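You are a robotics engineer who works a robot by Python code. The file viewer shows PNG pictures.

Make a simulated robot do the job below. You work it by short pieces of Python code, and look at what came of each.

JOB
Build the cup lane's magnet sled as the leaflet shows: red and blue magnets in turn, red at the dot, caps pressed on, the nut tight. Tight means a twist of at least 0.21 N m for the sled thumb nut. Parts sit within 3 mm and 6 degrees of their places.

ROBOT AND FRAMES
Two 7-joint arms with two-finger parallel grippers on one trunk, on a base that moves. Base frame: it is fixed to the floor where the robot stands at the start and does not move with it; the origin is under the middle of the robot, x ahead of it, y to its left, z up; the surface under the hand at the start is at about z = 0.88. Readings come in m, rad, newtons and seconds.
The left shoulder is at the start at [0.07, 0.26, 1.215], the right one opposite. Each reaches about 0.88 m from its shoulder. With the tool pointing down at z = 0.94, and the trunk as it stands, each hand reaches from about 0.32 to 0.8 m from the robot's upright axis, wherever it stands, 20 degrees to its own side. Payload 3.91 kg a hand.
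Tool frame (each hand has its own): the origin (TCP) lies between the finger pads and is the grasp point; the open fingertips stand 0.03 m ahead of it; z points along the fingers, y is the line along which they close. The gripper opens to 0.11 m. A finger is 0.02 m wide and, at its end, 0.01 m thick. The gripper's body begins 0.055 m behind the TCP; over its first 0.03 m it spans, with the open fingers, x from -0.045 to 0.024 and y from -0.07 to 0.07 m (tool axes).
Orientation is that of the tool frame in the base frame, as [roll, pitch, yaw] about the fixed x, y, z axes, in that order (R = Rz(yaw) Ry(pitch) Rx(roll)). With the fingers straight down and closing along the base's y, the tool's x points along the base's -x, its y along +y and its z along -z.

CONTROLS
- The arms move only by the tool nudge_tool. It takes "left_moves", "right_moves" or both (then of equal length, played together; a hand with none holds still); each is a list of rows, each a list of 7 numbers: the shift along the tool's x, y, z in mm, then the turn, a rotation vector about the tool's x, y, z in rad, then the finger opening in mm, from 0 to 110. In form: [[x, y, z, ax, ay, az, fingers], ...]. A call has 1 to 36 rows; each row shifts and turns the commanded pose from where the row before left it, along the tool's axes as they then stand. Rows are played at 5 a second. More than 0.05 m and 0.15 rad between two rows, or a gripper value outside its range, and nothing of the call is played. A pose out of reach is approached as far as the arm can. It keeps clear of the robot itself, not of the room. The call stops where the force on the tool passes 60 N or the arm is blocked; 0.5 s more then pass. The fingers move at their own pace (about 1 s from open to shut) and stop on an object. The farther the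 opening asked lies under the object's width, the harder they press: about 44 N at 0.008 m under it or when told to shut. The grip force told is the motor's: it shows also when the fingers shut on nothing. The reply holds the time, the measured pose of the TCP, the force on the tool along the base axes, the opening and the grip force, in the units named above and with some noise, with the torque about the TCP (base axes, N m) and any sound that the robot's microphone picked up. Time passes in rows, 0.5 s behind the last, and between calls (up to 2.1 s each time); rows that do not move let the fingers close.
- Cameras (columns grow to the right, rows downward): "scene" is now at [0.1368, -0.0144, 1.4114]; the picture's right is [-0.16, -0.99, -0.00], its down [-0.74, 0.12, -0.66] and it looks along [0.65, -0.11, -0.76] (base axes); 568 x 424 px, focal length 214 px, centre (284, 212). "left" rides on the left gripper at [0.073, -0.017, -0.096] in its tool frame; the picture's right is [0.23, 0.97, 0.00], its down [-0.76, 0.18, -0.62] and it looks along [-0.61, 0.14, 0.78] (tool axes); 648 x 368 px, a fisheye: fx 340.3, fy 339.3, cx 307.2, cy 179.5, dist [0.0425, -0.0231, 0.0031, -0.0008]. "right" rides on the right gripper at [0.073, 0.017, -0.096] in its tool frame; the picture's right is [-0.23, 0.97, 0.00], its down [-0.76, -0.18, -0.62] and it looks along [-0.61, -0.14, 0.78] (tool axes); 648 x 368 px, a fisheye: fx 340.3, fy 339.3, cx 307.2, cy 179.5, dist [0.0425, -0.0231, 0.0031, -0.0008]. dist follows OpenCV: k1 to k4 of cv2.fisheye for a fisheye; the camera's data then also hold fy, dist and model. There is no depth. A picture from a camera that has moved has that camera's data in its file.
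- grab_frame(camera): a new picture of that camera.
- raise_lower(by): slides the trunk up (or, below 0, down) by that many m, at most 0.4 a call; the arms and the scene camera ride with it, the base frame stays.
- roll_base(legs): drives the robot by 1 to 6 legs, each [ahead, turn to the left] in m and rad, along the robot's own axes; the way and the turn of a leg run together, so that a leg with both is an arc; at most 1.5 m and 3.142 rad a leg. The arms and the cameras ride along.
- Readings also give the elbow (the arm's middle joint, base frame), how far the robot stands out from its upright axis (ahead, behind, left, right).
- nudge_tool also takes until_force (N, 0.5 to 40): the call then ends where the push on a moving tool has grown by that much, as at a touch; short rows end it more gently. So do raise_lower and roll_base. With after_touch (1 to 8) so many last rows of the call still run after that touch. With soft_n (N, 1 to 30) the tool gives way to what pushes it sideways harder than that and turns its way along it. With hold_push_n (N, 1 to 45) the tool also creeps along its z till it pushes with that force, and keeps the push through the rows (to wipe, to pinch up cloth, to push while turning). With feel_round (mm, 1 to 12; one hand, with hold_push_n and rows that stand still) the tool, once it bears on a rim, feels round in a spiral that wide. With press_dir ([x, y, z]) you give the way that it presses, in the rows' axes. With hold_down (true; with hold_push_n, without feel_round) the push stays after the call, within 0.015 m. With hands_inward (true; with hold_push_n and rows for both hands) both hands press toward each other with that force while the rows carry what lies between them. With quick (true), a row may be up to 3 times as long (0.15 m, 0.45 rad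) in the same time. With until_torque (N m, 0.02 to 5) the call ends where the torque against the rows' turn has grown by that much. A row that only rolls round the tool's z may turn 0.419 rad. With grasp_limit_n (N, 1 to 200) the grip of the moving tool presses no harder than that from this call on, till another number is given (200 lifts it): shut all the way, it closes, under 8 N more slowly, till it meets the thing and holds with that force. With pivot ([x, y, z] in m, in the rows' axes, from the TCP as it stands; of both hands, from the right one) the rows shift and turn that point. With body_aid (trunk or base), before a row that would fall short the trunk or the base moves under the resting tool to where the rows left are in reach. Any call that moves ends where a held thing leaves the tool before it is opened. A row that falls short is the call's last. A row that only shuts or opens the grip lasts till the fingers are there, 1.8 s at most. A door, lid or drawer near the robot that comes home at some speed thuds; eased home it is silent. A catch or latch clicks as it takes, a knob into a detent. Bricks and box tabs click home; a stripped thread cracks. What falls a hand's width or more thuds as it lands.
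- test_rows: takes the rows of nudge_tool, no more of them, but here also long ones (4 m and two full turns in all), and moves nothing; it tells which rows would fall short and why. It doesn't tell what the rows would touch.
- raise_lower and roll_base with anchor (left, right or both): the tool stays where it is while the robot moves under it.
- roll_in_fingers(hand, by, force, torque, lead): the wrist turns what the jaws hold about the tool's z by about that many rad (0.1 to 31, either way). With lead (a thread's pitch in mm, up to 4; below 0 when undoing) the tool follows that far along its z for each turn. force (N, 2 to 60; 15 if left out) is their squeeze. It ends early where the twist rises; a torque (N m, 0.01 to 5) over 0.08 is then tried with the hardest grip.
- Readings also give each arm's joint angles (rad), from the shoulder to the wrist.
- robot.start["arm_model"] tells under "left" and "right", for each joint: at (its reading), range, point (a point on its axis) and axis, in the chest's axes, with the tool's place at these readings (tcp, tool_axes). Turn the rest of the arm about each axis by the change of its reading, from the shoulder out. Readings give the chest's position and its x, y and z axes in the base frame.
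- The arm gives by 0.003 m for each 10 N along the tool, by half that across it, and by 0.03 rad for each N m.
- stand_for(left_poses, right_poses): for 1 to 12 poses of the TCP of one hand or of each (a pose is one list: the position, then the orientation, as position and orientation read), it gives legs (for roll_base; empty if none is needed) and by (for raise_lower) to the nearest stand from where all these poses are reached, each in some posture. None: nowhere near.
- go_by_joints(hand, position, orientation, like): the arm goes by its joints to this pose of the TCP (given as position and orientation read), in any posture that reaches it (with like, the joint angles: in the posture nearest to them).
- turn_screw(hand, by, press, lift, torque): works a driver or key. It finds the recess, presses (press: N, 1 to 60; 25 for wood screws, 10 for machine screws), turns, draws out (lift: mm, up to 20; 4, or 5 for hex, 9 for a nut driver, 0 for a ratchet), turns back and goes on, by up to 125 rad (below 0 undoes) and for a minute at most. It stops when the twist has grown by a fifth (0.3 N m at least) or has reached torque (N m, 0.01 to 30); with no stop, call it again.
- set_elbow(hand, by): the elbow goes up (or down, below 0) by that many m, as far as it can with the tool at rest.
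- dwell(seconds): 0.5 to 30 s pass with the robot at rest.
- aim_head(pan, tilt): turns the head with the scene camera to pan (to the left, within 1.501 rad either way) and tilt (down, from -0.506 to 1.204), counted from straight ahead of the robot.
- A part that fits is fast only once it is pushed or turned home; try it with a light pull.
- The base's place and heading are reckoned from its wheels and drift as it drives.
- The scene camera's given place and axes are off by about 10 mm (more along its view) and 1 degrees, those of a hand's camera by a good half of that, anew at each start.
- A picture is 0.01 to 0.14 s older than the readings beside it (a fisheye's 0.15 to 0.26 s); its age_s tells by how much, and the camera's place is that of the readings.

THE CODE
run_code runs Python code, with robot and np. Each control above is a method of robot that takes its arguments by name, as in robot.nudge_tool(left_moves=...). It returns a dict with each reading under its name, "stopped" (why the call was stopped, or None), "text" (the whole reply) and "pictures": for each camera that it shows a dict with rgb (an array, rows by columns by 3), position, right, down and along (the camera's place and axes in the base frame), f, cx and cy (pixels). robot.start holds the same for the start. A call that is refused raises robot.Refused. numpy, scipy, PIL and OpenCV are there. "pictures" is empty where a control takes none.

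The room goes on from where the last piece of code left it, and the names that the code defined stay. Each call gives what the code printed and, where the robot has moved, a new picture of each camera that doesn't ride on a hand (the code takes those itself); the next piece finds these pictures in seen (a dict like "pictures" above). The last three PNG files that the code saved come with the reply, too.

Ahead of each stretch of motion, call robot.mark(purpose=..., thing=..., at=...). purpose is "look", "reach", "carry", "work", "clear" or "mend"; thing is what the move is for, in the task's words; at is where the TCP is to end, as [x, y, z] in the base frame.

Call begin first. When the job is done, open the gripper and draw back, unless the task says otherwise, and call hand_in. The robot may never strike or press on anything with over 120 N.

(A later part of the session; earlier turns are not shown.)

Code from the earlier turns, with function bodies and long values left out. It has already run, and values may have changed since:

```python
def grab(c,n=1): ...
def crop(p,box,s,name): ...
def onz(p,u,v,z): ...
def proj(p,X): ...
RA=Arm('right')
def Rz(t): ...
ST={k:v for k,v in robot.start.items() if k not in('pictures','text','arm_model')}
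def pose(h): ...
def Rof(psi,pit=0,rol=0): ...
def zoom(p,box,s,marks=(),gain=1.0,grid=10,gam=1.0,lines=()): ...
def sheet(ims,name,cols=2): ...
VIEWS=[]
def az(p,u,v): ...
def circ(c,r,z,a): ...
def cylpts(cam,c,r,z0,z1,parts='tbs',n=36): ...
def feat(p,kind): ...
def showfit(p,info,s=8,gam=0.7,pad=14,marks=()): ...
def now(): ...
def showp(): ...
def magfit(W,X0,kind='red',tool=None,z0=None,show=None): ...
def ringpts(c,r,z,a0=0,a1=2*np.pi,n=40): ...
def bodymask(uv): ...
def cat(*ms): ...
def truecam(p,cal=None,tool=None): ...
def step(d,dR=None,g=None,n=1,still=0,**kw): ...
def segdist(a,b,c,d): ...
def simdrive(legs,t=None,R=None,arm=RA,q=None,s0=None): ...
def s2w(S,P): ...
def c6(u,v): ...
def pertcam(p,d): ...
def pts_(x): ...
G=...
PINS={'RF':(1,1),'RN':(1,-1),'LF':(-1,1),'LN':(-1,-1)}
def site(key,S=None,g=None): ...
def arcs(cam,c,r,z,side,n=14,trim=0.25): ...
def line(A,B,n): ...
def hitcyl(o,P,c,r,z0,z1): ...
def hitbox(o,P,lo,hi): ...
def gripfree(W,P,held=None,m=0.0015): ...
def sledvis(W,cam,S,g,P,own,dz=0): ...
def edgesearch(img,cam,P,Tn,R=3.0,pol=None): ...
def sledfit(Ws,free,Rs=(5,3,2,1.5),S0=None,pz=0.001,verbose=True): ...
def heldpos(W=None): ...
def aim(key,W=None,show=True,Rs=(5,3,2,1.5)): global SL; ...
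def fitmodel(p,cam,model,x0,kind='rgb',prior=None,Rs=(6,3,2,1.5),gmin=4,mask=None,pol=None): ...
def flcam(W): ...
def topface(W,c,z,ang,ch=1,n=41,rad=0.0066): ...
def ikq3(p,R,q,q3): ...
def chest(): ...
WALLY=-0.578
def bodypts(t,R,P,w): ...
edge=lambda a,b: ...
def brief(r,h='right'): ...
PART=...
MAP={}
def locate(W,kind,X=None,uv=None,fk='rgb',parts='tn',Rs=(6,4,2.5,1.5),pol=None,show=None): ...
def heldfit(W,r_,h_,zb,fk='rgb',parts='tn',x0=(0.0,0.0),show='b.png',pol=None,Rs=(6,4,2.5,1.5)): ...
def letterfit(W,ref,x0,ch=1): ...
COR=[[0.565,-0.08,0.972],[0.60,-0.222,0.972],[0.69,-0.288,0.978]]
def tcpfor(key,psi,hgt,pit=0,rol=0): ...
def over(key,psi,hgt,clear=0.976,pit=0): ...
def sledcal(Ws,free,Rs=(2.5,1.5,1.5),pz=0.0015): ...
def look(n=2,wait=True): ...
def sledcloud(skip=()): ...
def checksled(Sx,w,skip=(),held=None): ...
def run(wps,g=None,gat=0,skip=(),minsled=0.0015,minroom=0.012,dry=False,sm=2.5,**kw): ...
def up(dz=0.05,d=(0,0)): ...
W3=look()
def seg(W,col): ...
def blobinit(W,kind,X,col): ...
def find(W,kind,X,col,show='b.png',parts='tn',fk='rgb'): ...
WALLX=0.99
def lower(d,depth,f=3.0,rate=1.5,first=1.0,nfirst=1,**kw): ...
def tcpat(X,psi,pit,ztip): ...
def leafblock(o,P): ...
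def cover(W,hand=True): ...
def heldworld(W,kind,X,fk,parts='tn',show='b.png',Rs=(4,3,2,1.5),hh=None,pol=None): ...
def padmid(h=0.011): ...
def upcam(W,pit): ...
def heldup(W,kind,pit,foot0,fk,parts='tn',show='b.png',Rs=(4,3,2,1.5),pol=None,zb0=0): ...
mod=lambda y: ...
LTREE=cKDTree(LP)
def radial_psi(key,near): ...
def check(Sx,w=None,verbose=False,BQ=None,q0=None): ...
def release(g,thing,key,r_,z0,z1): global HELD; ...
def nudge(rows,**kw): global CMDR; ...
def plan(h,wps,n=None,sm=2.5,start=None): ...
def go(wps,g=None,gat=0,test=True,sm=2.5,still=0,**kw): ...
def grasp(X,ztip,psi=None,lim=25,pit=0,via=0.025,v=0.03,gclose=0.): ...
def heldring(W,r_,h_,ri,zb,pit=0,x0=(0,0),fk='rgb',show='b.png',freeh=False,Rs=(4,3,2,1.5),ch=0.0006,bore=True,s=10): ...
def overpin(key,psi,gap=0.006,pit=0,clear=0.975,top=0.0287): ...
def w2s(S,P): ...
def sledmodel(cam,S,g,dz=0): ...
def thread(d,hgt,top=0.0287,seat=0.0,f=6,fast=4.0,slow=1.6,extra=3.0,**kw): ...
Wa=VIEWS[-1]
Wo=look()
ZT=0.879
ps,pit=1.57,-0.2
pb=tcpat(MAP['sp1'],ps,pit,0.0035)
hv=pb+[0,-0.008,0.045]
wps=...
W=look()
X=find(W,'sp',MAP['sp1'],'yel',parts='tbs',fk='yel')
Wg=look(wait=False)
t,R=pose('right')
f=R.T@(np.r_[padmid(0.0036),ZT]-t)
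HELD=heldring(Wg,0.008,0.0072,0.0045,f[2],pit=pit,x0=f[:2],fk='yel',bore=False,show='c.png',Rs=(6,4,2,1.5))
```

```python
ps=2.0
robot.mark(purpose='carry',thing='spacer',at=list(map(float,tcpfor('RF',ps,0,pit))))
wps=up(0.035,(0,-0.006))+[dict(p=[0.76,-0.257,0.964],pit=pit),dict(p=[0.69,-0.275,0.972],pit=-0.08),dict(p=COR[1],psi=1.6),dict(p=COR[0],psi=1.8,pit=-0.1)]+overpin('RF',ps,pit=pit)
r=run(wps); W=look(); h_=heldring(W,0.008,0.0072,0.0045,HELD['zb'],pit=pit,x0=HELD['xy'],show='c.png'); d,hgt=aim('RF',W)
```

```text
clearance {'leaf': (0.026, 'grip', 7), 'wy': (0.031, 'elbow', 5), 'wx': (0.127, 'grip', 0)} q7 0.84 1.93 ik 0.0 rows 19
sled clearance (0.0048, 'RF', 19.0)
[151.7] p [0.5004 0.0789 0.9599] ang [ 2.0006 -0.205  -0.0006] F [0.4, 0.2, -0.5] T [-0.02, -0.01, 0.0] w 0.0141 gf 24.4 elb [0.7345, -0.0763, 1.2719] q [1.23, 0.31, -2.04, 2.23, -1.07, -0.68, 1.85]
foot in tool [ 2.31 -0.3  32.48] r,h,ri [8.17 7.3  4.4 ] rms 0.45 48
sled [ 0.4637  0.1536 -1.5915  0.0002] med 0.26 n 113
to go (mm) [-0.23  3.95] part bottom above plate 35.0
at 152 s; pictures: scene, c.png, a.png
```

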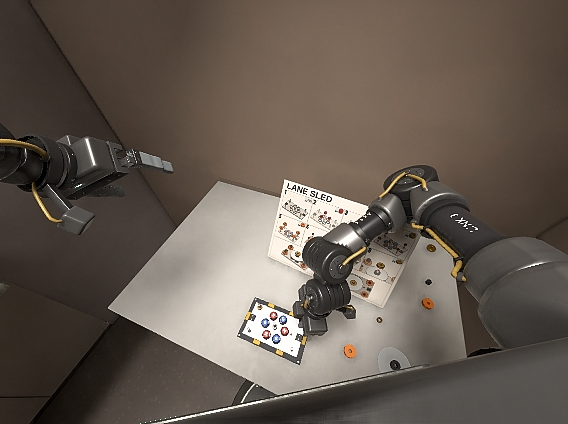

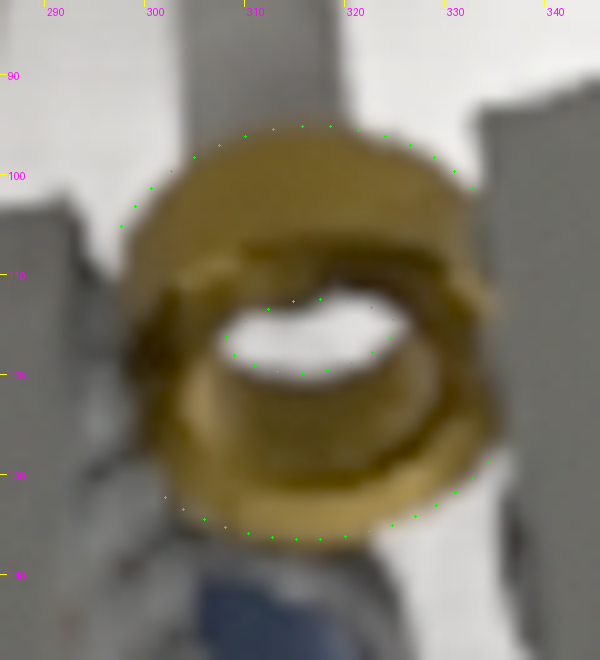

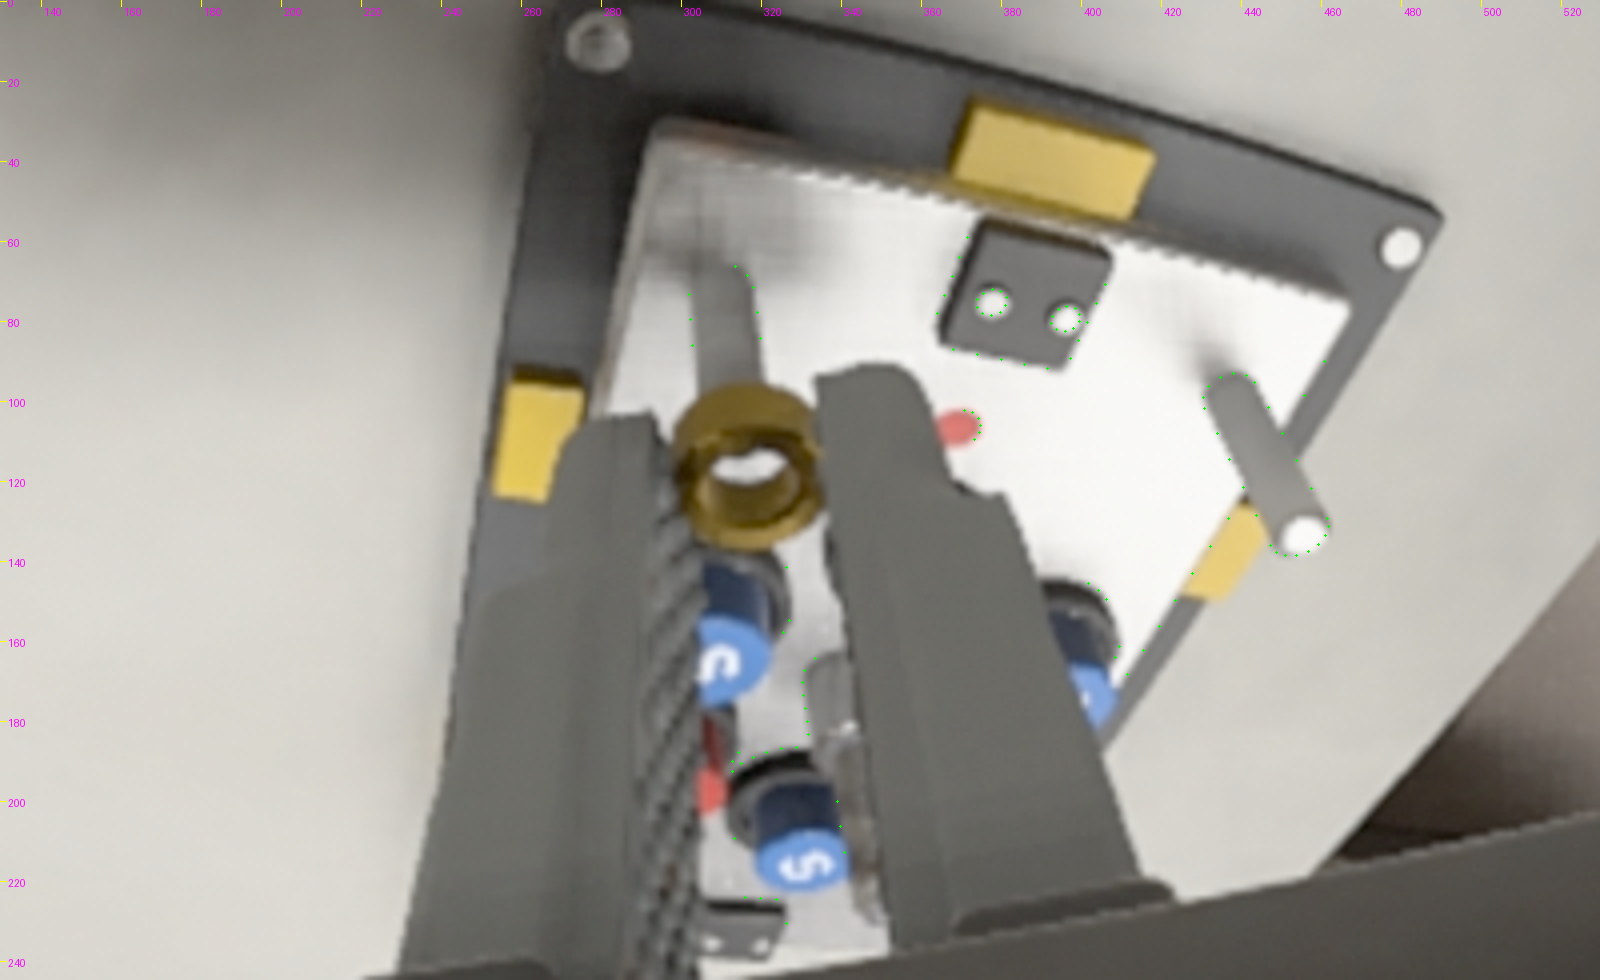

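```python
HELD['xy']=np.array([0.0024,-0.00025]); d,hgt=aim('RF',W,show=False)
r=thread(d,hgt)
d,hgt=aim('RF'); print(ST.get('right_mean force'))
```

```text
sled [ 0.4637  0.1536 -1.5915  0.0002] med 0.26 n 113
to go (mm) [-0.34  4.01] part bottom above plate 35.0
[156.0] p [0.5007 0.084  0.9259] ang [ 2.0016 -0.198   0.0004] F [-1.0, 0.3, 0.0] T [0.01, -0.04, -0.01] w 0.0141 gf 24.9 elb [0.7245, -0.0874, 1.2496] q [1.15, 0.32, -2.04, 2.12, -1.01, -0.7, 1.71]
   >> stopped in row 16 (right hand): the force on the tool changed by as much as was asked; the commanded pose now lies on the row's line, as far along as the tool got
16 rows
sled [ 0.4641  0.1545 -1.5907  0.0005] med 0.29 n 107
to go (mm) [-0.37  0.14] part bottom above plate 0.5
[0.0, -0.17, 0.44]
at 156 s; pictures: scene, a.png
```

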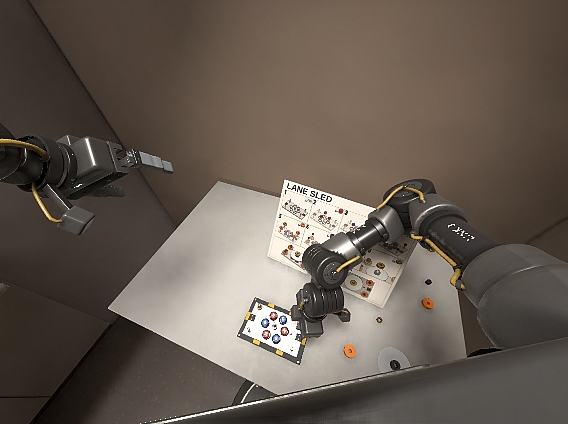

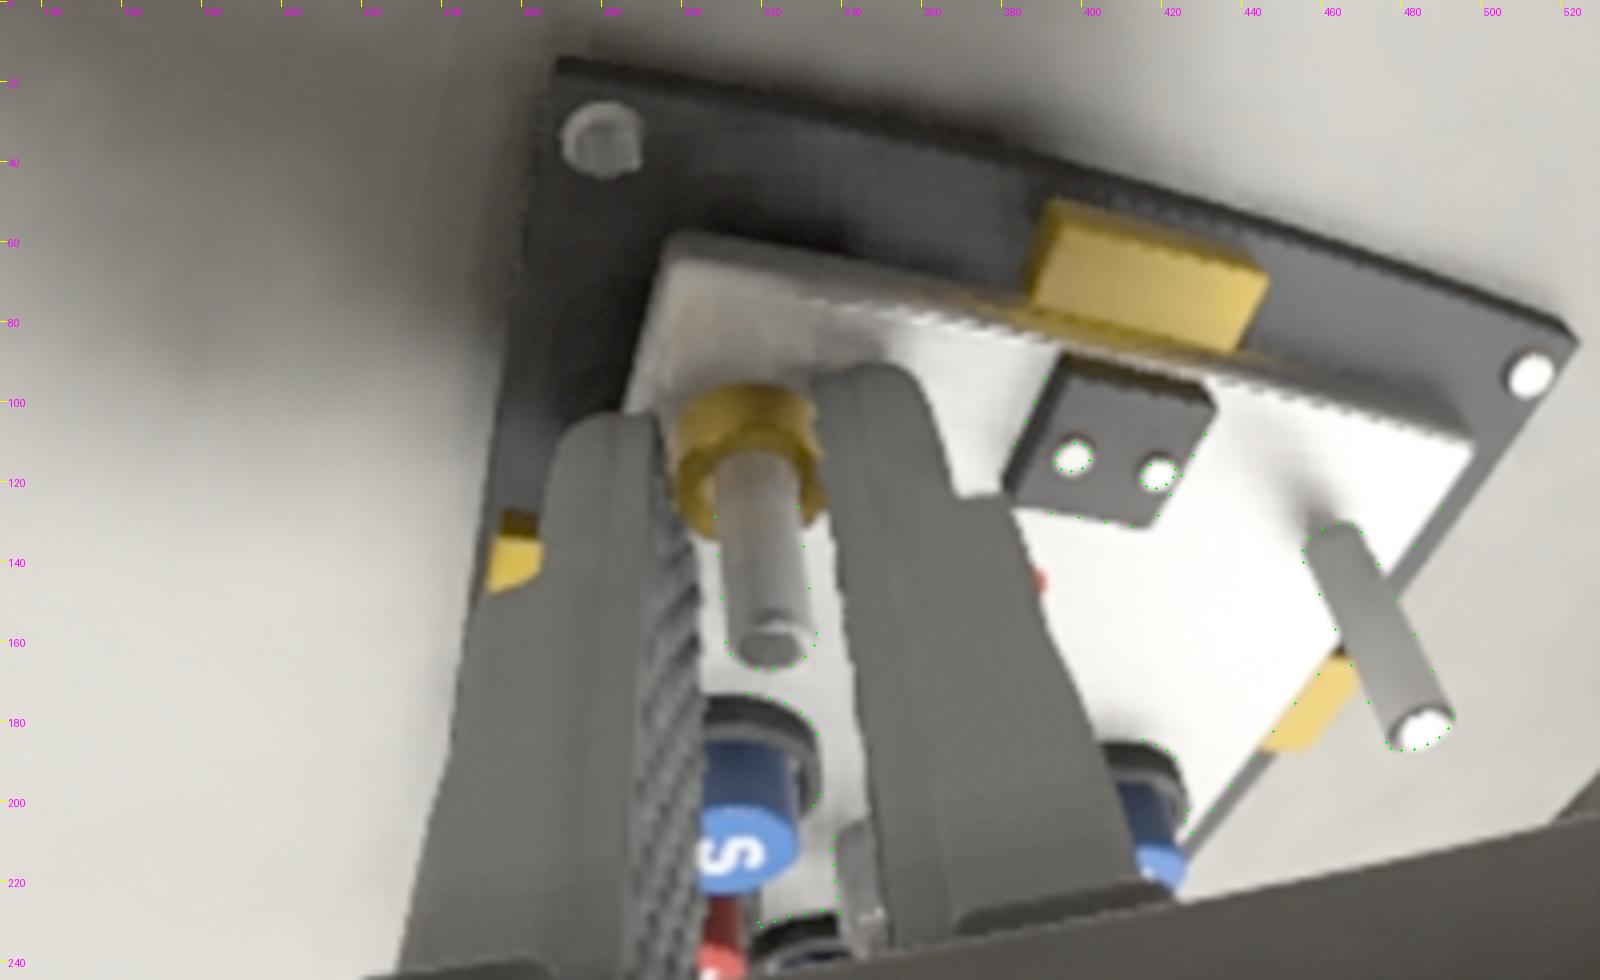

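```python
release(24,'spacer','RF',0.008,0,0.0078)
Sn=grab('scene',4); B,Q=chest(); t,R=pose('right'); x_,R_,P,A=RA.fk(np.array(ST['right_joint angles'])); P=P@Q.T+B
Sp,N=bodypts(t,R,P,0.024); L=[]
for s in Sp:
    d=s[:3]-Sn['position']; d/=np.linalg.norm(d); e1=np.cross(d,[0,1,0.1]); e1/=np.linalg.norm(e1); e2=np.cross(d,e1); a=np.linspace(0,2*np.pi,40)[:,None]
    L.append(proj(Sn,s[:3]+s[3]*(np.cos(a)*e1+np.sin(a)*e2)))
keep=[i for i,n in enumerate(N) if n in('wrist','cam','elbow','wrist2')]+[N.index('fore')+3]
sheet([zoom(Sn,(270,165,470,345),4,gam=0.6,grid=20),zoom(Sn,(270,165,470,345),4,gam=0.6,grid=20,lines=[L[i] for i in keep],marks=proj(Sn,P[3:]))],'a.png')
print(P,Sn['position'])
```

```text
[157.0] p [0.5009 0.0842 0.9258] ang [ 2.0016 -0.198   0.0004] F [0.0, -0.6, 0.4] T [-0.03, -0.02, -0.03] w 0.024 gf 0.0 elb [0.7245, -0.0874, 1.2496] q [1.15, 0.32, -2.04, 2.12, -1.01, -0.7, 1.71]
[[ 0.3555 -0.1033  1.411 ]
 [ 0.3907 -0.1664  1.411 ]
 [ 0.494  -0.1498  1.3668]
 [ 0.724  -0.087   1.2475]
 [ 0.5631  0.0653  1.1716]
 [ 0.5165  0.0491  1.1117]
 [ 0.5119  0.0589  1.0578]] [0.3289 0.0817 1.6077]
at 157 s; pictures: scene, a.png
```

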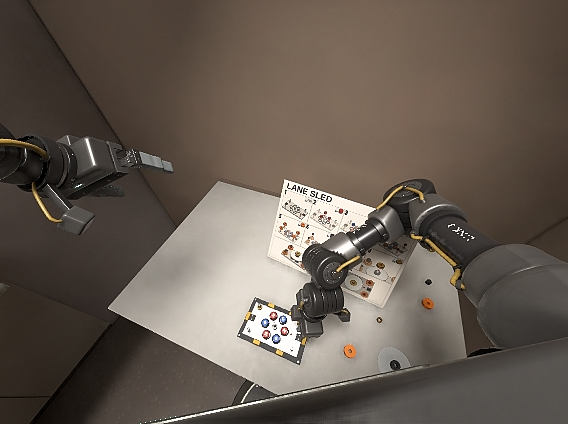

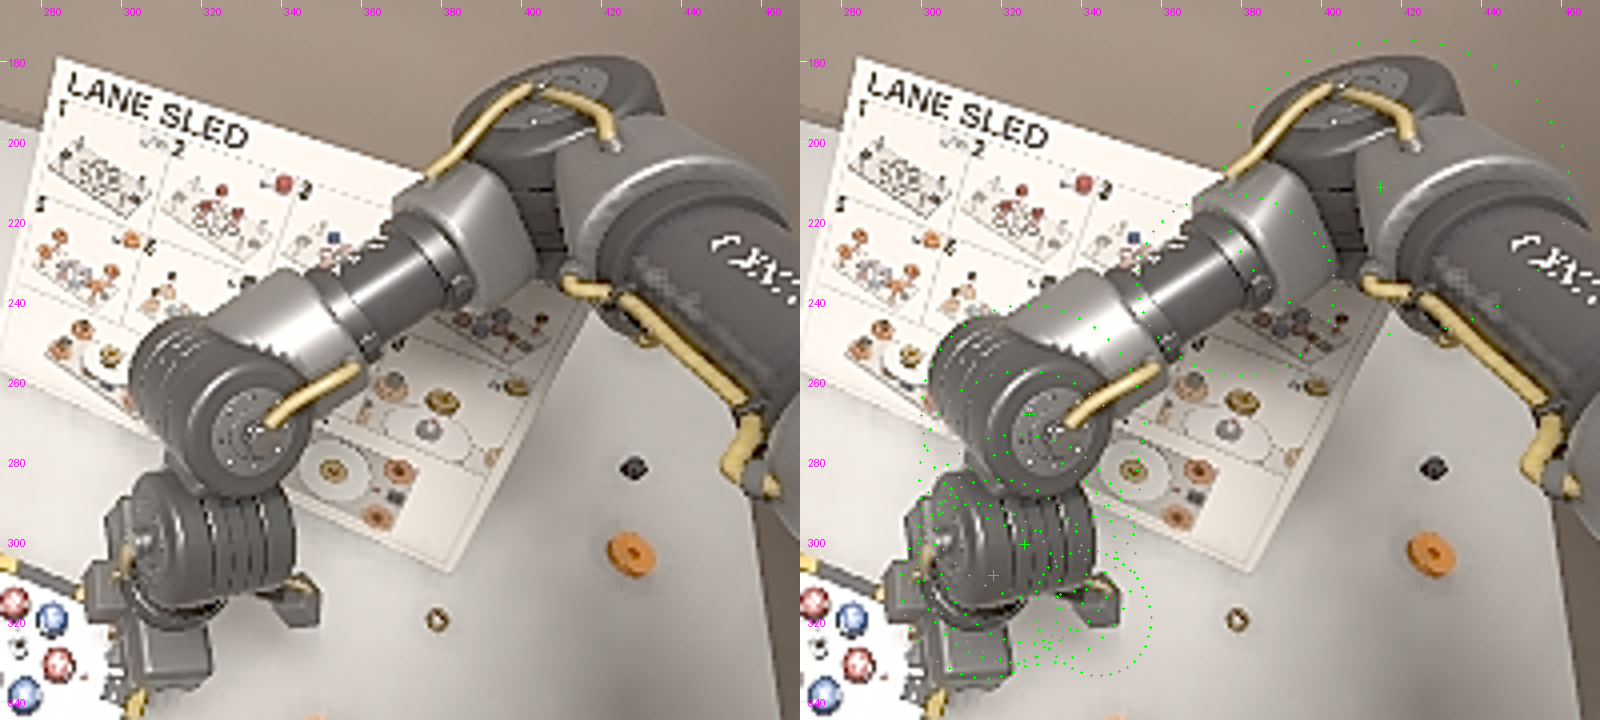

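```python
def bodypts(t,R,P,w):
    S=[];N=[]
    def seg_(a,b,r,n,nm):
        for f in np.linspace(0,1,n): S.append(np.r_[a+(b-a)*f,r]);N.append(nm)
    seg_(P[2],P[3],0.068,6,'upper');seg_(P[3],P[3],0.082,1,'elbow');seg_(P[3],P[4],0.043,8,'fore');seg_(P[4],P[5],0.056,3,'wrist');seg_(P[5]+R[:,2]*0.05,t-R[:,2]*0.11,0.045,2,'wrist2')
    for x in(-0.041,0.02):
        for y in(-0.066,-0.03,0.03,0.066):
            for z in(-0.059,-0.085,-0.11): S.append(np.r_[t+R@[x,y,z],0.006]);N.append('grip')
    S.append(np.r_[t+R@[0.08,0.018,-0.105],0.03]);N.append('cam');S.append(np.r_[t+R@[0.05,0.01,-0.125],0.015]);N.append('cam')
    for sg in(-1,1):
        for z in(0.025,0,-0.03): S.append(np.r_[t+R@[0,sg*(w/2+0.006),z],0.012]);N.append('finger')
    return np.array(S),N
def evalpose(st,p,psi,pit=0,rol=0,hz=1.413):
    B=np.array([st[0],st[1],hz]);Q=Rz(st[2]);R=Rof(psi,pit,rol);out={'leaf':(9,''),'wy':(9,''),'wx':(9,'')};em=0
    for q3p in(-2.2,-1.9):
        q=np.array([1.3,0.5,-2.1,1.5,-1.0,-0.2,2.0]);q3=q3p
        for it in range(5):
            q,e,P=ikq3(Q.T@(np.array(p)-B),Q.T@R,q,q3); m3=q3+2.566; m5=q[4]+1.466
            if m5>min(m3-0.08,0.27): break
            q3=max(q3-max(min(m3-0.05,0.3)-m5,0.02)*0.8,-2.55)
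        P=P@Q.T+B; Sp,N=bodypts(np.array(p),R,P,0.028); em=max(em,e)
        for nm,dd in [('leaf',LTREE.query(Sp[:,:3])[0]-Sp[:,3]),('wy',Sp[:,1]-Sp[:,3]-WALLY),('wx',WALLX-Sp[:,0]-Sp[:,3])]:
            k=dd.argmin()
            if dd[k]<out[nm][0]: out[nm]=(round(float(dd[k]),3),N[k])
    return out,round(em,4),q.round(2)
for st in [(0.203,0.028,0.51),(0.22,0.1,0.6),(0.22,0.15,0.75),(0.22,0.2,0.6),(0.22,0.1,0.9),(0.22,0.2,0.9),(0.22,0.25,0.6)]:
    print(st,'shoulder',(np.array(st[:2])+Rz(st[2])[:2,:2]@[0.07,-0.26]).round(3))
    for nm,pit in [('cap3',-0.07),('cap4',0)]:
        for z in(0.003,0.04): print('   ',nm,z,*evalpose(st,tcpat(MAP[nm],0.0,pit,z),0.0,pit))
```

```text
(0.203, 0.028, 0.51) shoulder [ 0.391 -0.165]
    cap3 0.003 {'leaf': (0.024, 'cam'), 'wy': (0.317, 'elbow'), 'wx': (0.015, 'grip')} 0.0 [ 1.25  0.6  -1.9   0.89 -0.96  0.04  2.45]
    cap3 0.04 {'leaf': (0.024, 'cam'), 'wy': (0.301, 'elbow'), 'wx': (0.015, 'grip')} 0.0 [ 1.33  0.65 -1.9   1.01 -1.02  0.02  2.5 ]
    cap4 0.003 {'leaf': (-0.009, 'fore'), 'wy': (0.392, 'upper'), 'wx': (0.024, 'wrist')} 0.0139 [ 1.22  0.14 -1.9   0.33 -1.1   0.22  2.39]
    cap4 0.04 {'leaf': (0.013, 'cam'), 'wy': (0.38, 'upper'), 'wx': (0.019, 'wrist')} 0.0 [ 1.28  0.13 -1.9   0.32 -1.17  0.24  2.37]
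(0.22, 0.1, 0.6) shoulder [ 0.425 -0.075]
    cap3 0.003 {'leaf': (0.024, 'cam'), 'wy': (0.311, 'elbow'), 'wx': (0.015, 'grip')} 0.0 [ 1.22  0.94 -1.9   1.2  -0.88 -0.04  2.47]
    cap3 0.04 {'leaf': (0.024, 'cam'), 'wy': (0.297, 'elbow'), 'wx': (0.015, 'grip')} 0.0 [ 1.3   0.99 -1.9   1.3  -0.96 -0.06  2.5 ]
    cap4 0.003 {'leaf': (0.013, 'cam'), 'wy': (0.432, 'upper'), 'wx': (0.019, 'wrist')} 0.0 [ 1.26  0.6  -1.9   1.01 -1.01  0.03  2.64]
    cap4 0.04 {'leaf': (0.013, 'cam'), 'wy': (0.426, 'elbow'), 'wx': (0.019, 'wrist')} 0.0 [ 1.33  0.65 -1.9   1.13 -1.06  0.02  2.69]
(0.22, 0.15, 0.75) shoulder [0.448 0.007]
    cap3 0.003 {'leaf': (0.024, 'cam'), 'wy': (0.334, 'elbow'), 'wx': (0.015, 'grip')} 0.0 [ 1.12  1.25 -1.9   1.33 -0.75 -0.02  2.43]
    cap3 0.04 {'leaf': (0.024, 'cam'), 'wy': (0.318, 'elbow'), 'wx': (0.015, 'grip')} 0.0 [ 1.22  1.32 -1.9   1.42 -0.85 -0.05  2.44]
    cap4 0.003 {'leaf': (0.013, 'cam'), 'wy': (0.438, 'elbow'), 'wx': (0.017, 'wrist')} 0.0 [ 1.22  0.97 -1.9   1.3  -0.92 -0.04  2.68]
    cap4 0.04 {'leaf': (0.013, 'cam'), 'wy': (0.425, 'elbow'), 'wx': (0.016, 'wrist')} 0.0 [ 1.3   1.02 -1.9   1.39 -1.   -0.05  2.71]
(0.22, 0.2, 0.6) shoulder [0.425 0.025]
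    cap3 0.003 {'leaf': (0.024, 'cam'), 'wy': (0.352, 'elbow'), 'wx': (0.015, 'grip')} 0.0 [ 1.17  1.1  -1.9   1.18 -0.81  0.03  2.31]
    cap3 0.04 {'leaf': (0.024, 'cam'), 'wy': (0.337, 'elbow'), 'wx': (0.015, 'grip')} 0.0 [ 1.26  1.16 -1.9   1.28 -0.9   0.    2.32]
    cap4 0.003 {'leaf': (0.013, 'cam'), 'wy': (0.452, 'elbow'), 'wx': (0.019, 'wrist')} 0.0 [ 1.24  0.83 -1.9   1.18 -0.96  0.    2.56]
    cap4 0.04 {'leaf': (0.013, 'cam'), 'wy': (0.438, 'elbow'), 'wx': (0.019, 'wrist')} 0.0 [ 1.32  0.88 -1.9   1.28 -1.02 -0.01  2.6 ]
(0.22, 0.1, 0.9) shoulder [ 0.467 -0.007]
    cap3 0.003 {'leaf': (0.024, 'cam'), 'wy': (0.327, 'elbow'), 'wx': (0.015, 'grip')} 0.0 [ 1.04  1.38 -1.9   1.43 -0.68 -0.05  2.55]
    cap3 0.04 {'leaf': (0.024, 'cam'), 'wy': (0.309, 'elbow'), 'wx': (0.015, 'grip')} 0.0 [ 1.16  1.45 -1.9   1.52 -0.79 -0.07  2.54]
    cap4 0.003 {'leaf': (0.013, 'cam'), 'wy': (0.433, 'elbow'), 'wx': (0.015, 'wrist')} 0.0 [ 1.19  1.09 -1.9   1.38 -0.88 -0.05  2.77]
    cap4 0.04 {'leaf': (0.013, 'cam'), 'wy': (0.419, 'elbow'), 'wx': (0.015, 'wrist')} 0.0 [ 1.28  1.14 -1.9   1.47 -0.97 -0.06  2.8 ]
(0.22, 0.2, 0.9) shoulder [0.467 0.093]
    cap3 0.003 {'leaf': (0.024, 'cam'), 'wy': (0.386, 'elbow'), 'wx': (0.015, 'grip')} 0.0 [ 0.89  1.49 -1.9   1.36 -0.52  0.08  2.42]
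    cap3 0.04 {'leaf': (0.024, 'cam'), 'wy': (0.367, 'elbow'), 'wx': (0.015, 'grip')} 0.0 [ 1.01  1.58 -1.9   1.45 -0.64  0.05  2.39]
    cap4 0.003 {'leaf': (0.013, 'cam'), 'wy': (0.459, 'elbow'), 'wx': (0.017, 'wrist')} 0.0 [ 1.11  1.29 -1.9   1.45 -0.79 -0.04  2.64]
    cap4 0.04 {'leaf': (0.013, 'cam'), 'wy': (0.443, 'elbow'), 'wx': (0.015, 'wrist')} 0.0 [ 1.21  1.35 -1.9   1.54 -0.89 -0.06  2.65]
(0.22, 0.25, 0.6) shoulder [0.425 0.075]
    cap3 0.003 {'leaf': (0.024, 'cam'), 'wy': (0.381, 'elbow'), 'wx': (0.015, 'grip')} 0.0 [ 1.13  1.17 -1.9   1.13 -0.77  0.09  2.22]
    cap3 0.04 {'leaf': (0.024, 'cam'), 'wy': (0.365, 'elbow'), 'wx': (0.015, 'grip')} 0.0 [ 1.23  1.23 -1.9   1.23 -0.86  0.06  2.23]
    cap4 0.003 {'leaf': (0.013, 'cam'), 'wy': (0.465, 'elbow'), 'wx': (0.019, 'wrist')} 0.0 [ 1.22  0.93 -1.9   1.21 -0.93  0.01  2.49]
    cap4 0.04 {'leaf': (0.013, 'cam'), 'wy': (0.451, 'elbow'), 'wx': (0.019, 'wrist')} 0.0 [ 1.3   0.98 -1.9   1.31 -1.   -0.01  2.52]
at 157 s; pictures: none, as the robot has not moved
```

```python
import inspect
import time
p=grab('scene'); crop(p,(0,0,568,424),2,'a.png')
```

```text
at 157 s; pictures: a.png
```

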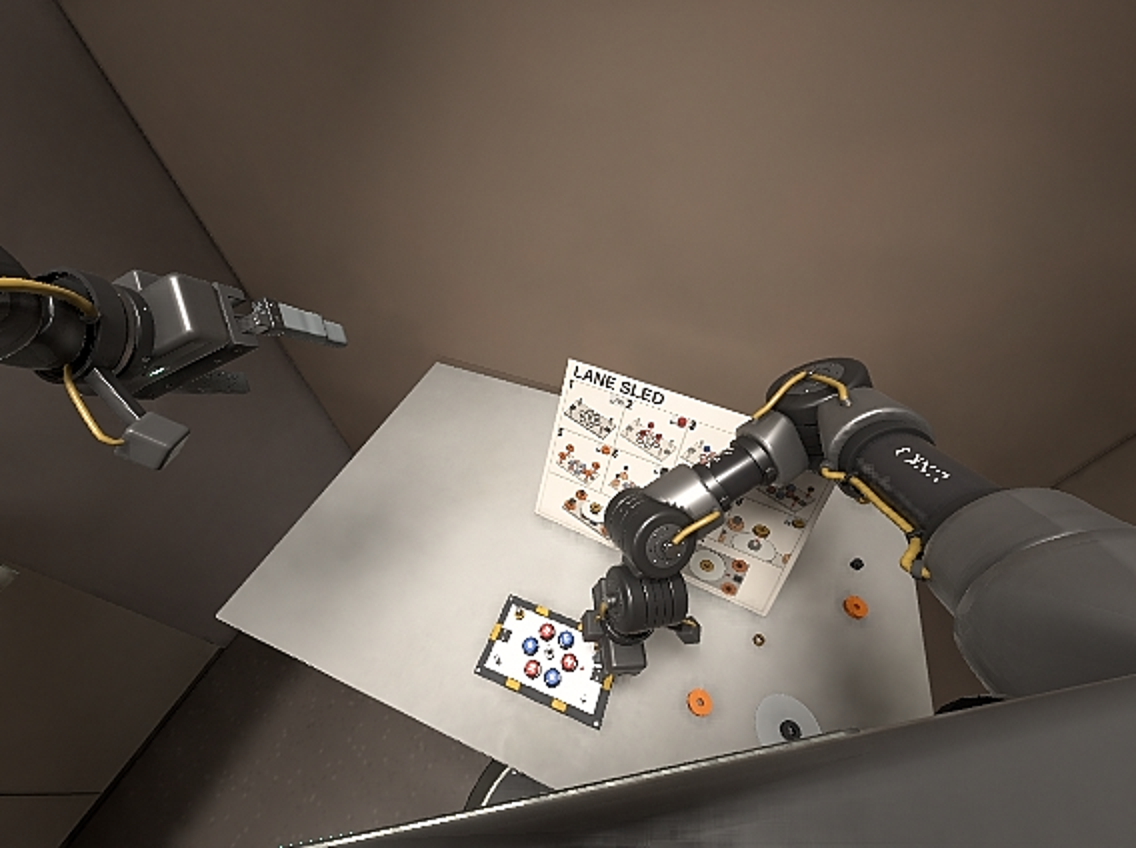

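```python
print(RA.rng)
print({k:ST[k] for k in ST if 'stand' in k or 'out' in k or 'robot' in k or 'chest' in k or 'elbow' in k})
# refine the near parts from the current scene picture
p=grab('scene',4)
for nm,(u,v),h in [('wh2',(699.5/2,702.5/2),0.009),('sp2',(758.5/2,640/2),0.005),('wh1',(855.5/2,607/2),0.009),('cap1',(856/2,564/2),0.008),('disc',(790/2,730/2),0.012)]:
    print(nm,onz(p,u-0.25,v-0.25,ZT+h))
print('stud',onz(p,549/2-.25,654/2-.25,0.9))
TG={'sp2':(0.597,-0.142),'sp4':(0.39,-0.16),'wh1':(0.70,-0.28),'wh2':(0.483,-0.07),'wh3':(0.385,-0.297),'wh4':(0.375,-0.077),'cap2':(0.395,-0.207),'cap1':(0.778,-0.29)}
for k in PINS: TG[k]=tuple(site(k))
for st in [(0.08,0.16,0.0),(-0.03,0.1,0.5),(0.0,0.07,0.5),(0.0,0.0,0.5),(-0.1,-0.03,1.0),(0.05,0.05,0.25),(0.1,0.05,0.0)]:
    sh=np.array(st[:2])+Rz(st[2])[:2,:2]@[0.07,-0.26]; print(st,'shoulder',sh.round(3))
    for k,X in TG.items():
        z=0.911 if k not in PINS else 0.95
        o,e,q=evalpose(st,[*X,z],0.6)
        print('   ',k,round(np.hypot(*(np.array(X)-sh)),3),o['leaf'],o['wy'],e,q)
```

```text
44 [ 1.2   0.38 -1.9   0.35 -1.06  0.29  1.07]
    wh2 0.334 (0.109, 'grip') (0.214, 'elbow') 0.0 [ 1.18  0.58 -1.9   1.83 -1.11 -0.45  2.17]
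    wh3 0.307 (0.25, 'grip') (0.049, 'elbow') 0.0 [ 1.05  1.23 -1.9   1.94 -0.83 -0.43  1.54]
    wh4 0.226 (0.201, 'grip') (0.195, 'elbow') 0.0 [ 1.06  0.64 -1.94  2.13 -1.19 -0.69  2.4 ]
    cap2 0.267 (0.197, 'grip') (0.089, 'elbow') 0.0 [ 1.07  1.02 -1.9   2.04 -0.96 -0.56  1.85]
    cap1 0.656 (0.041, 'wrist') (0.216, 'grip') 0.0689 [ 1.24  0.36 -1.9   0.33 -1.    0.32  1.12]
    RF 0.396 (0.135, 'grip') (0.368, 'elbow') 0.0 [ 1.32  0.15 -1.95  1.7  -1.19 -0.3   2.52]
    RN 0.335 (0.197, 'grip') (0.387, 'elbow') 0.0 [ 1.32  0.1  -2.06  1.93 -1.17 -0.4   2.78]
    LF 0.475 (0.15, 'grip') (0.433, 'upper') 0.0 [ 1.31 -0.2  -1.96  1.35 -1.19 -0.18  2.54]
    LN 0.426 (0.211, 'grip') (0.436, 'upper') 0.0 [ 1.31 -0.24 -2.01  1.58 -1.19 -0.26  2.79]
(-0.03, 0.1, 0.5) shoulder [ 0.156 -0.095]
    sp2 0.443 (0.009, 'finger') (0.218, 'elbow') 0.0 [ 1.19  1.05 -1.9   1.45 -0.9  -0.11  1.86]
    sp4 0.243 (0.187, 'grip') (0.143, 'elbow') 0.0 [ 0.93  1.27 -1.9   2.11 -0.76 -0.59  2.08]
    wh1 0.575 (0.034, 'grip') (0.226, 'grip') 0.0 [ 1.11  0.9  -1.9   0.53 -0.92  0.41  1.29]
    wh2 0.328 (0.109, 'grip') (0.23, 'elbow') 0.0 [ 1.14  1.01 -1.9   1.86 -0.94 -0.41  2.23]
    wh3 0.306 (0.25, 'grip') (0.078, 'elbow') 0.0 [ 0.75  1.55 -1.9   1.96 -0.45 -0.37  1.65]
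    wh4 0.22 (0.201, 'grip') (0.217, 'elbow') 0.0 [ 0.99  1.02 -1.9   2.15 -0.97 -0.68  2.43]
    cap2 0.264 (0.197, 'grip') (0.114, 'elbow') 0.0 [ 0.89  1.38 -1.9   2.06 -0.66 -0.52  1.91]
    cap1 0.652 (0.039, 'wrist') (0.216, 'grip') 0.0591 [ 1.08  0.69 -1.9   0.05 -0.95  0.62  1.13]
    RF 0.388 (0.135, 'grip') (0.375, 'elbow') 0.0 [ 1.31  0.63 -1.9   1.74 -1.12 -0.29  2.56]
    RN 0.327 (0.197, 'grip') (0.387, 'elbow') 0.0 [ 1.26  0.59 -1.9   1.95 -1.19 -0.42  2.79]
    LF 0.467 (0.15, 'grip') (0.438, 'upper') 0.0 [ 1.33  0.29 -1.9   1.4  -1.14 -0.16  2.59]
    LN 0.418 (0.211, 'grip') (0.441, 'upper') 0.0 [ 1.31  0.25 -1.9   1.62 -1.19 -0.27  2.82]
(0.0, 0.07, 0.5) shoulder [ 0.186 -0.125]
    sp2 0.411 (0.009, 'finger') (0.193, 'elbow') 0.0 [ 1.19  1.04 -1.9   1.58 -0.91 -0.19  1.98]
    sp4 0.207 (0.187, 'grip') (0.134, 'elbow') 0.0 [ 0.9   1.18 -1.9   2.18 -0.82 -0.71  2.23]
    wh1 0.537 (0.034, 'grip') (0.194, 'elbow') 0.0 [ 1.16  1.03 -1.9   0.94 -0.88  0.2   1.49]
    wh2 0.302 (0.109, 'grip') (0.224, 'elbow') 0.0 [ 1.12  0.94 -1.9   1.94 -0.99 -0.48  2.37]
    wh3 0.263 (0.25, 'grip') (0.052, 'elbow') 0.0 [ 0.7   1.52 -1.9   2.07 -0.43 -0.5   1.7 ]
    wh4 0.195 (0.201, 'grip') (0.226, 'elbow') 0.0 [ 0.97  0.9  -1.9   2.2  -1.07 -0.76  2.64]
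    cap2 0.225 (0.197, 'grip') (0.097, 'elbow') 0.0 [ 0.86  1.32 -1.9   2.15 -0.69 -0.64  2.02]
    cap1 0.615 (0.029, 'wrist') (0.216, 'grip') 0.0292 [ 1.08  0.66 -1.9   0.06 -1.    0.58  1.13]
    RF 0.378 (0.135, 'grip') (0.377, 'elbow') 0.0 [ 1.3   0.54 -1.9   1.78 -1.15 -0.32  2.68]
    RN 0.322 (0.197, 'grip') (0.387, 'upper') 0.0 [ 1.28  0.47 -1.95  1.97 -1.19 -0.43  2.94]
    LF 0.467 (0.15, 'grip') (0.417, 'upper') 0.0 [ 1.33  0.2  -1.9   1.4  -1.16 -0.17  2.67]
    LN 0.423 (0.211, 'grip') (0.423, 'upper') 0.0 [ 1.32  0.15 -1.93  1.6  -1.18 -0.26  2.91]
(0.0, 0.0, 0.5) shoulder [ 0.186 -0.195]
    sp2 0.414 (0.009, 'finger') (0.176, 'elbow') 0.0 [ 1.22  0.89 -1.9   1.56 -0.96 -0.21  2.11]
    sp4 0.207 (0.187, 'grip') (0.138, 'elbow') 0.0 [ 0.98  0.96 -1.9   2.18 -1.02 -0.72  2.54]
    wh1 0.521 (0.034, 'grip') (0.15, 'elbow') 0.0 [ 1.2   0.96 -1.9   1.04 -0.91  0.12  1.62]
    wh2 0.322 (0.109, 'grip') (0.223, 'elbow') 0.0 [ 1.17  0.75 -1.9   1.87 -1.06 -0.45  2.52]
    wh3 0.224 (0.25, 'grip') (0.013, 'elbow') 0.0 [ 0.8   1.37 -1.9   2.15 -0.61 -0.64  1.94]
    wh4 0.223 (0.192, 'elbow') (0.242, 'elbow') 0.0 [ 1.05  0.67 -1.93  2.14 -1.18 -0.7   2.87]
    cap2 0.209 (0.197, 'grip') (0.087, 'elbow') 0.0 [ 0.94  1.11 -1.9   2.18 -0.89 -0.7   2.33]
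    cap1 0.6 (0.027, 'wrist') (0.216, 'grip') 0.0222 [ 1.14  0.64 -1.9   0.24 -1.    0.46  1.28]
    RF 0.421 (0.135, 'grip') (0.329, 'upper') 0.0 [ 1.32  0.36 -1.9   1.61 -1.16 -0.25  2.7 ]
    RN 0.372 (0.197, 'grip') (0.337, 'upper') 0.0 [ 1.31  0.3  -1.94  1.8  -1.18 -0.34  2.95]
    LF 0.521 (0.15, 'grip') (0.368, 'upper') 0.0 [ 1.32  0.   -1.9   1.09 -1.17 -0.07  2.58]
    LN 0.482 (0.211, 'grip') (0.37, 'upper') 0.0 [ 1.31 -0.02 -1.9   1.31 -1.19 -0.17  2.82]
(-0.1, -0.03, 1.0) shoulder [ 0.157 -0.112]
    sp2 0.441 (0.009, 'finger') (0.239, 'elbow') 0.0 [ 1.    1.43 -1.9   1.49 -0.68 -0.01  2.04]
    sp4 0.238 (0.187, 'grip') (0.206, 'elbow') 0.0 [ 0.68  1.49 -1.9   2.12 -0.42 -0.58  2.24]
    wh1 0.569 (0.034, 'grip') (0.226, 'grip') 0.0 [ 0.78  1.35 -1.9   0.81 -0.53  0.52  1.77]
    wh2 0.329 (0.109, 'grip') (0.262, 'elbow') 0.0 [ 1.01  1.35 -1.9   1.88 -0.74 -0.35  2.36]
    wh3 0.294 (0.25, 'grip') (0.169, 'elbow') 0.0 [ 0.21  1.61 -1.9   2.    0.13 -0.38  1.91]
    wh4 0.221 (0.201, 'grip') (0.269, 'elbow') 0.0 [ 0.86  1.3  -1.9   2.16 -0.71 -0.65  2.55]
    cap2 0.257 (0.197, 'grip') (0.187, 'elbow') 0.0 [ 0.54  1.56 -1.9   2.09 -0.24 -0.51  2.09]
    cap1 0.647 (0.045, 'wrist') (0.216, 'grip') 0.0425 [ 0.68  1.09 -1.9   0.18 -0.54  0.89  1.68]
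    RF 0.396 (0.135, 'grip') (0.388, 'elbow') 0.0 [ 1.28  1.04 -1.9   1.73 -1.02 -0.23  2.62]
    RN 0.337 (0.197, 'grip') (0.397, 'upper') 0.0 [ 1.25  0.99 -1.9   1.94 -1.06 -0.37  2.85]
    LF 0.478 (0.15, 'grip') (0.429, 'upper') 0.0 [ 1.34  0.71 -1.9   1.36 -1.06 -0.08  2.64]
    LN 0.43 (0.211, 'grip') (0.432, 'upper') 0.0 [ 1.33  0.67 -1.9   1.58 -1.09 -0.19  2.86]
(0.05, 0.05, 0.25) shoulder [ 0.182 -0.185]
    sp2 0.417 (0.009, 'finger') (0.173, 'elbow') 0.0 [ 1.24  0.69 -1.9   1.54 -1.02 -0.24  2.04]
    sp4 0.209 (0.187, 'grip') (0.12, 'elbow') 0.0 [ 1.01  0.82 -1.9   2.17 -1.12 -0.73  2.47]
    wh1 0.527 (0.034, 'grip') (0.156, 'elbow') 0.0 [ 1.24  0.73 -1.9   0.97 -0.97  0.09  1.53]
    wh2 0.322 (0.109, 'grip') (0.213, 'elbow') 0.0 [ 1.17  0.57 -1.9   1.86 -1.13 -0.48  2.46]
    wh3 0.232 (0.25, 'grip') (-0.001, 'elbow') 0.0 [ 0.92  1.25 -1.9   2.13 -0.77 -0.63  1.86]
    wh4 0.221 (0.201, 'elbow') (0.236, 'elbow') 0.0 [ 1.11  0.49 -2.04  2.14 -1.18 -0.71  2.82]
    cap2 0.214 (0.197, 'grip') (0.071, 'elbow') 0.0 [ 0.99  0.98 -1.9   2.16 -1.   -0.7   2.25]
    cap1 0.605 (0.025, 'wrist') (0.216, 'grip') 0.0272 [ 1.21  0.49 -1.9   0.37 -1.02  0.33  1.26]
    RF 0.418 (0.135, 'grip') (0.335, 'upper') 0.0 [ 1.32  0.15 -1.93  1.62 -1.18 -0.27  2.68]
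    RN 0.367 (0.197, 'grip') (0.343, 'upper') 0.0 [ 1.31  0.09 -2.    1.81 -1.19 -0.36  2.94]
    LF 0.515 (0.15, 'grip') (0.374, 'upper') 0.0 [ 1.31 -0.21 -1.93  1.12 -1.18 -0.1   2.57]
    LN 0.475 (0.211, 'grip') (0.377, 'upper') 0.0 [ 1.3  -0.24 -1.97  1.35 -1.19 -0.18  2.82]
(0.1, 0.05, 0.0) shoulder [ 0.17 -0.21]
    sp2 0.432 (0.009, 'finger') (0.168, 'elbow') 0.0 [ 1.25  0.39 -1.9   1.46 -1.09 -0.25  2.02]
    sp4 0.226 (0.187, 'grip') (0.12, 'elbow') 0.0 [ 1.11  0.53 -2.02  2.13 -1.18 -0.69  2.53]
    wh1 0.535 (0.034, 'grip') (0.154, 'elbow') 0.0 [ 1.26  0.43 -1.9   0.88 -1.04  0.06  1.49]
    wh2 0.343 (0.109, 'grip') (0.208, 'elbow') 0.0 [ 1.19  0.28 -1.93  1.79 -1.18 -0.46  2.45]
    wh3 0.232 (0.25, 'grip') (-0.017, 'elbow') 0.0 [ 1.02  1.   -1.9   2.12 -0.98 -0.65  1.94]
    wh4 0.244 (0.201, 'grip') (0.236, 'elbow') 0.0 [ 1.17  0.2  -2.14  2.08 -1.18 -0.65  2.84]
    cap2 0.225 (0.197, 'grip') (0.062, 'elbow') 0.0 [ 1.04  0.71 -1.9   2.13 -1.17 -0.69  2.32]
    cap1 0.613 (0.035, 'wrist') (0.216, 'grip') 0.0356 [ 1.23  0.21 -1.9   0.33 -1.06  0.26  1.23]
    RF 0.444 (0.135, 'grip') (0.317, 'upper') 0.0 [ 1.31 -0.15 -1.97  1.5  -1.19 -0.23  2.63]
    RN 0.394 (0.197, 'grip') (0.323, 'upper') 0.0 [ 1.31 -0.2  -2.04  1.71 -1.19 -0.31  2.89]
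    LF 0.543 (0.15, 'grip') (0.344, 'upper') 0.0465 [ 1.25 -0.4  -1.93  1.11 -1.18 -0.17  2.5 ]
    LN 0.503 (0.211, 'grip') (0.344, 'upper') 0.0559 [ 1.24 -0.4  -1.97  1.34 -1.18 -0.24  2.72]
at 157 s; pictures: none, as the robot has not moved
```

```python
print(RA.rng.round(2).tolist())
print({k:ST[k] for k in ST if 'stand' in k or 'robot' in k or 'chest' in k or 'elbow' in k})
for nm,(u,v),h in [('wh2',(699.5/2,702.5/2),0.009),('sp2',(758.5/2,640/2),0.005),('wh1',(855.5/2,607/2),0.009),('cap1',(856/2,564/2),0.008),('disc',(790/2,730/2),0.012),('stud',(549/2,654/2),0.021)]:
    print(nm,onz(p,u-0.25,v-0.25,ZT+h))
def standof(sh,th): return (*(np.array(sh)-Rz(th)[:2,:2]@[0.07,-0.26]).round(3),th)
for sh,th in [((0.185,-0.15),0.8),((0.19,-0.18),0.8),((0.19,-0.18),1.0)]:
    st=standof(sh,th); print(st)
    for k,X in TG.items():
        z=0.911 if k not in PINS else 0.95
        o,e,q=evalpose(st,[*X,z],0.6)
        print('   ',k,round(np.hypot(*(np.array(X)-sh)),3),o['leaf'],o['wy'],e,q)
```

```text
[[-1.15, 2.97], [-0.4, 2.57], [-2.57, 2.57], [0.03, 2.51], [-1.47, 1.47], [-2.01, 2.01], [-3.0, 3.0]]
{'left_elbow': [0.2147, 0.628, 1.5673], 'right_elbow': [0.7245, -0.0874, 1.2496], 'robot x, y, heading': [0.2013, 0.0276, 0.514], 'stands out': [0.497, 0.284, 0.587, 0.426], 'chest position': [0.203, 0.0265, 1.4109], 'chest axes': [[0.873, 0.4877, -0.0002], [-0.4877, 0.873, -0.0001], [0.0001, 0.0002, 1.0]]}
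wh2 [ 0.4866 -0.06    0.888 ]
sp2 [ 0.6019 -0.135   0.884 ]
wh1 [ 0.7052 -0.2791  0.888 ]
cap1 [ 0.7848 -0.2858  0.887 ]
disc [ 0.4958 -0.1809  0.891 ]
stud [0.4697 0.1633 0.9   ]
(np.float64(-0.05), np.float64(-0.019), 0.8)
    sp2 0.412 (0.009, 'finger') (0.199, 'elbow') 0.0 [ 1.13  1.24 -1.9   1.59 -0.82 -0.15  2.09]
    sp4 0.205 (0.187, 'grip') (0.165, 'elbow') 0.0 [ 0.83  1.29 -1.9   2.19 -0.7  -0.7   2.37]
    wh1 0.531 (0.034, 'grip') (0.185, 'elbow') 0.0 [ 1.04  1.26 -1.9   1.02 -0.75  0.26  1.67]
    wh2 0.309 (0.109, 'grip') (0.24, 'elbow') 0.0 [ 1.09  1.11 -1.9   1.93 -0.9  -0.44  2.47]
    wh3 0.248 (0.25, 'grip') (0.087, 'elbow') 0.0 [ 0.48  1.56 -1.9   2.11 -0.17 -0.53  1.86]
    wh4 0.204 (0.198, 'elbow') (0.256, 'elbow') 0.0 [ 0.96  1.03 -1.9   2.19 -0.97 -0.73  2.75]
    cap2 0.218 (0.197, 'grip') (0.127, 'elbow') 0.0 [ 0.74  1.41 -1.9   2.17 -0.53 -0.65  2.17]
    cap1 0.609 (0.025, 'wrist') (0.216, 'grip') 0.0205 [ 1.    1.03 -1.9   0.43 -0.81  0.56  1.47]
    RF 0.394 (0.135, 'grip') (0.363, 'upper') 0.0 [ 1.31  0.75 -1.9   1.73 -1.09 -0.27  2.71]
    RN 0.34 (0.197, 'grip') (0.37, 'upper') 0.0 [ 1.27  0.68 -1.9   1.92 -1.15 -0.39  2.96]
    LF 0.487 (0.15, 'grip') (0.401, 'upper') 0.0 [ 1.34  0.41 -1.9   1.31 -1.11 -0.1   2.68]
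    LN 0.444 (0.211, 'grip') (0.405, 'upper') 0.0 [ 1.33  0.37 -1.9   1.51 -1.14 -0.2   2.9 ]
(np.float64(-0.045), np.float64(-0.049), 0.8)
    sp2 0.409 (0.009, 'finger') (0.189, 'elbow') 0.0 [ 1.15  1.18 -1.9   1.6  -0.85 -0.17  2.15]
    sp4 0.201 (0.187, 'grip') (0.165, 'elbow') 0.0 [ 0.88  1.2  -1.9   2.2  -0.8  -0.72  2.51]
    wh1 0.52 (0.034, 'grip') (0.162, 'elbow') 0.0 [ 1.07  1.25 -1.9   1.09 -0.77  0.2   1.72]
    wh2 0.313 (0.109, 'grip') (0.239, 'elbow') 0.0 [ 1.12  1.03 -1.9   1.91 -0.94 -0.44  2.54]
    wh3 0.227 (0.25, 'grip') (0.066, 'elbow') 0.0 [ 0.55  1.52 -1.9   2.15 -0.27 -0.61  1.94]
    wh4 0.212 (0.188, 'elbow') (0.263, 'elbow') 0.0 [ 1.    0.93 -1.9   2.17 -1.04 -0.71  2.87]
    cap2 0.207 (0.197, 'grip') (0.12, 'elbow') 0.0 [ 0.8   1.33 -1.9   2.19 -0.64 -0.69  2.3 ]
    cap1 0.598 (0.024, 'wrist') (0.216, 'grip') 0.0131 [ 1.02  0.98 -1.9   0.41 -0.86  0.54  1.47]
    RF 0.409 (0.135, 'grip') (0.342, 'upper') 0.0 [ 1.32  0.67 -1.9   1.67 -1.1  -0.24  2.74]
    RN 0.359 (0.197, 'grip') (0.349, 'upper') 0.0 [ 1.29  0.61 -1.9   1.85 -1.15 -0.36  2.98]
    LF 0.507 (0.15, 'grip') (0.38, 'upper') 0.0 [ 1.34  0.33 -1.9   1.19 -1.12 -0.06  2.66]
    LN 0.467 (0.211, 'grip') (0.383, 'upper') 0.0 [ 1.33  0.29 -1.9   1.4  -1.14 -0.16  2.88]
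(np.float64(-0.067), np.float64(-0.098), 1.0)
    sp2 0.409 (0.009, 'finger') (0.203, 'elbow') 0.0 [ 1.07  1.34 -1.9   1.61 -0.76 -0.14  2.2 ]
    sp4 0.201 (0.187, 'grip') (0.193, 'elbow') 0.0 [ 0.8   1.31 -1.9   2.2  -0.66 -0.71  2.53]
    wh1 0.52 (0.034, 'grip') (0.175, 'elbow') 0.0 [ 0.93  1.4  -1.9   1.12 -0.63  0.27  1.85]
    wh2 0.313 (0.109, 'grip') (0.253, 'elbow') 0.0 [ 1.07  1.19 -1.9   1.92 -0.85 -0.42  2.57]
    wh3 0.227 (0.25, 'grip') (0.116, 'elbow') 0.0 [ 0.35  1.55 -1.9   2.15 -0.03 -0.6   2.  ]
    wh4 0.212 (0.19, 'elbow') (0.282, 'elbow') 0.0 [ 0.96  1.07 -1.9   2.17 -0.93 -0.7   2.88]
    cap2 0.207 (0.197, 'grip') (0.154, 'elbow') 0.0 [ 0.68  1.43 -1.9   2.19 -0.46 -0.68  2.33]
    cap1 0.598 (0.026, 'wrist') (0.216, 'grip') 0.0032 [ 0.83  1.07 -1.9   0.31 -0.73  0.73  1.61]
    RF 0.409 (0.135, 'grip') (0.344, 'upper') 0.0 [ 1.31  0.86 -1.9   1.67 -1.06 -0.22  2.76]
    RN 0.359 (0.197, 'grip') (0.351, 'upper') 0.0 [ 1.28  0.79 -1.9   1.86 -1.1  -0.34  2.99]
    LF 0.507 (0.15, 'grip') (0.381, 'upper') 0.0 [ 1.34  0.52 -1.9   1.2  -1.09 -0.03  2.68]
    LN 0.467 (0.211, 'grip') (0.385, 'upper') 0.0 [ 1.34  0.48 -1.9   1.41 -1.11 -0.13  2.9 ]
at 157 s; pictures: none, as the robot has not moved
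```

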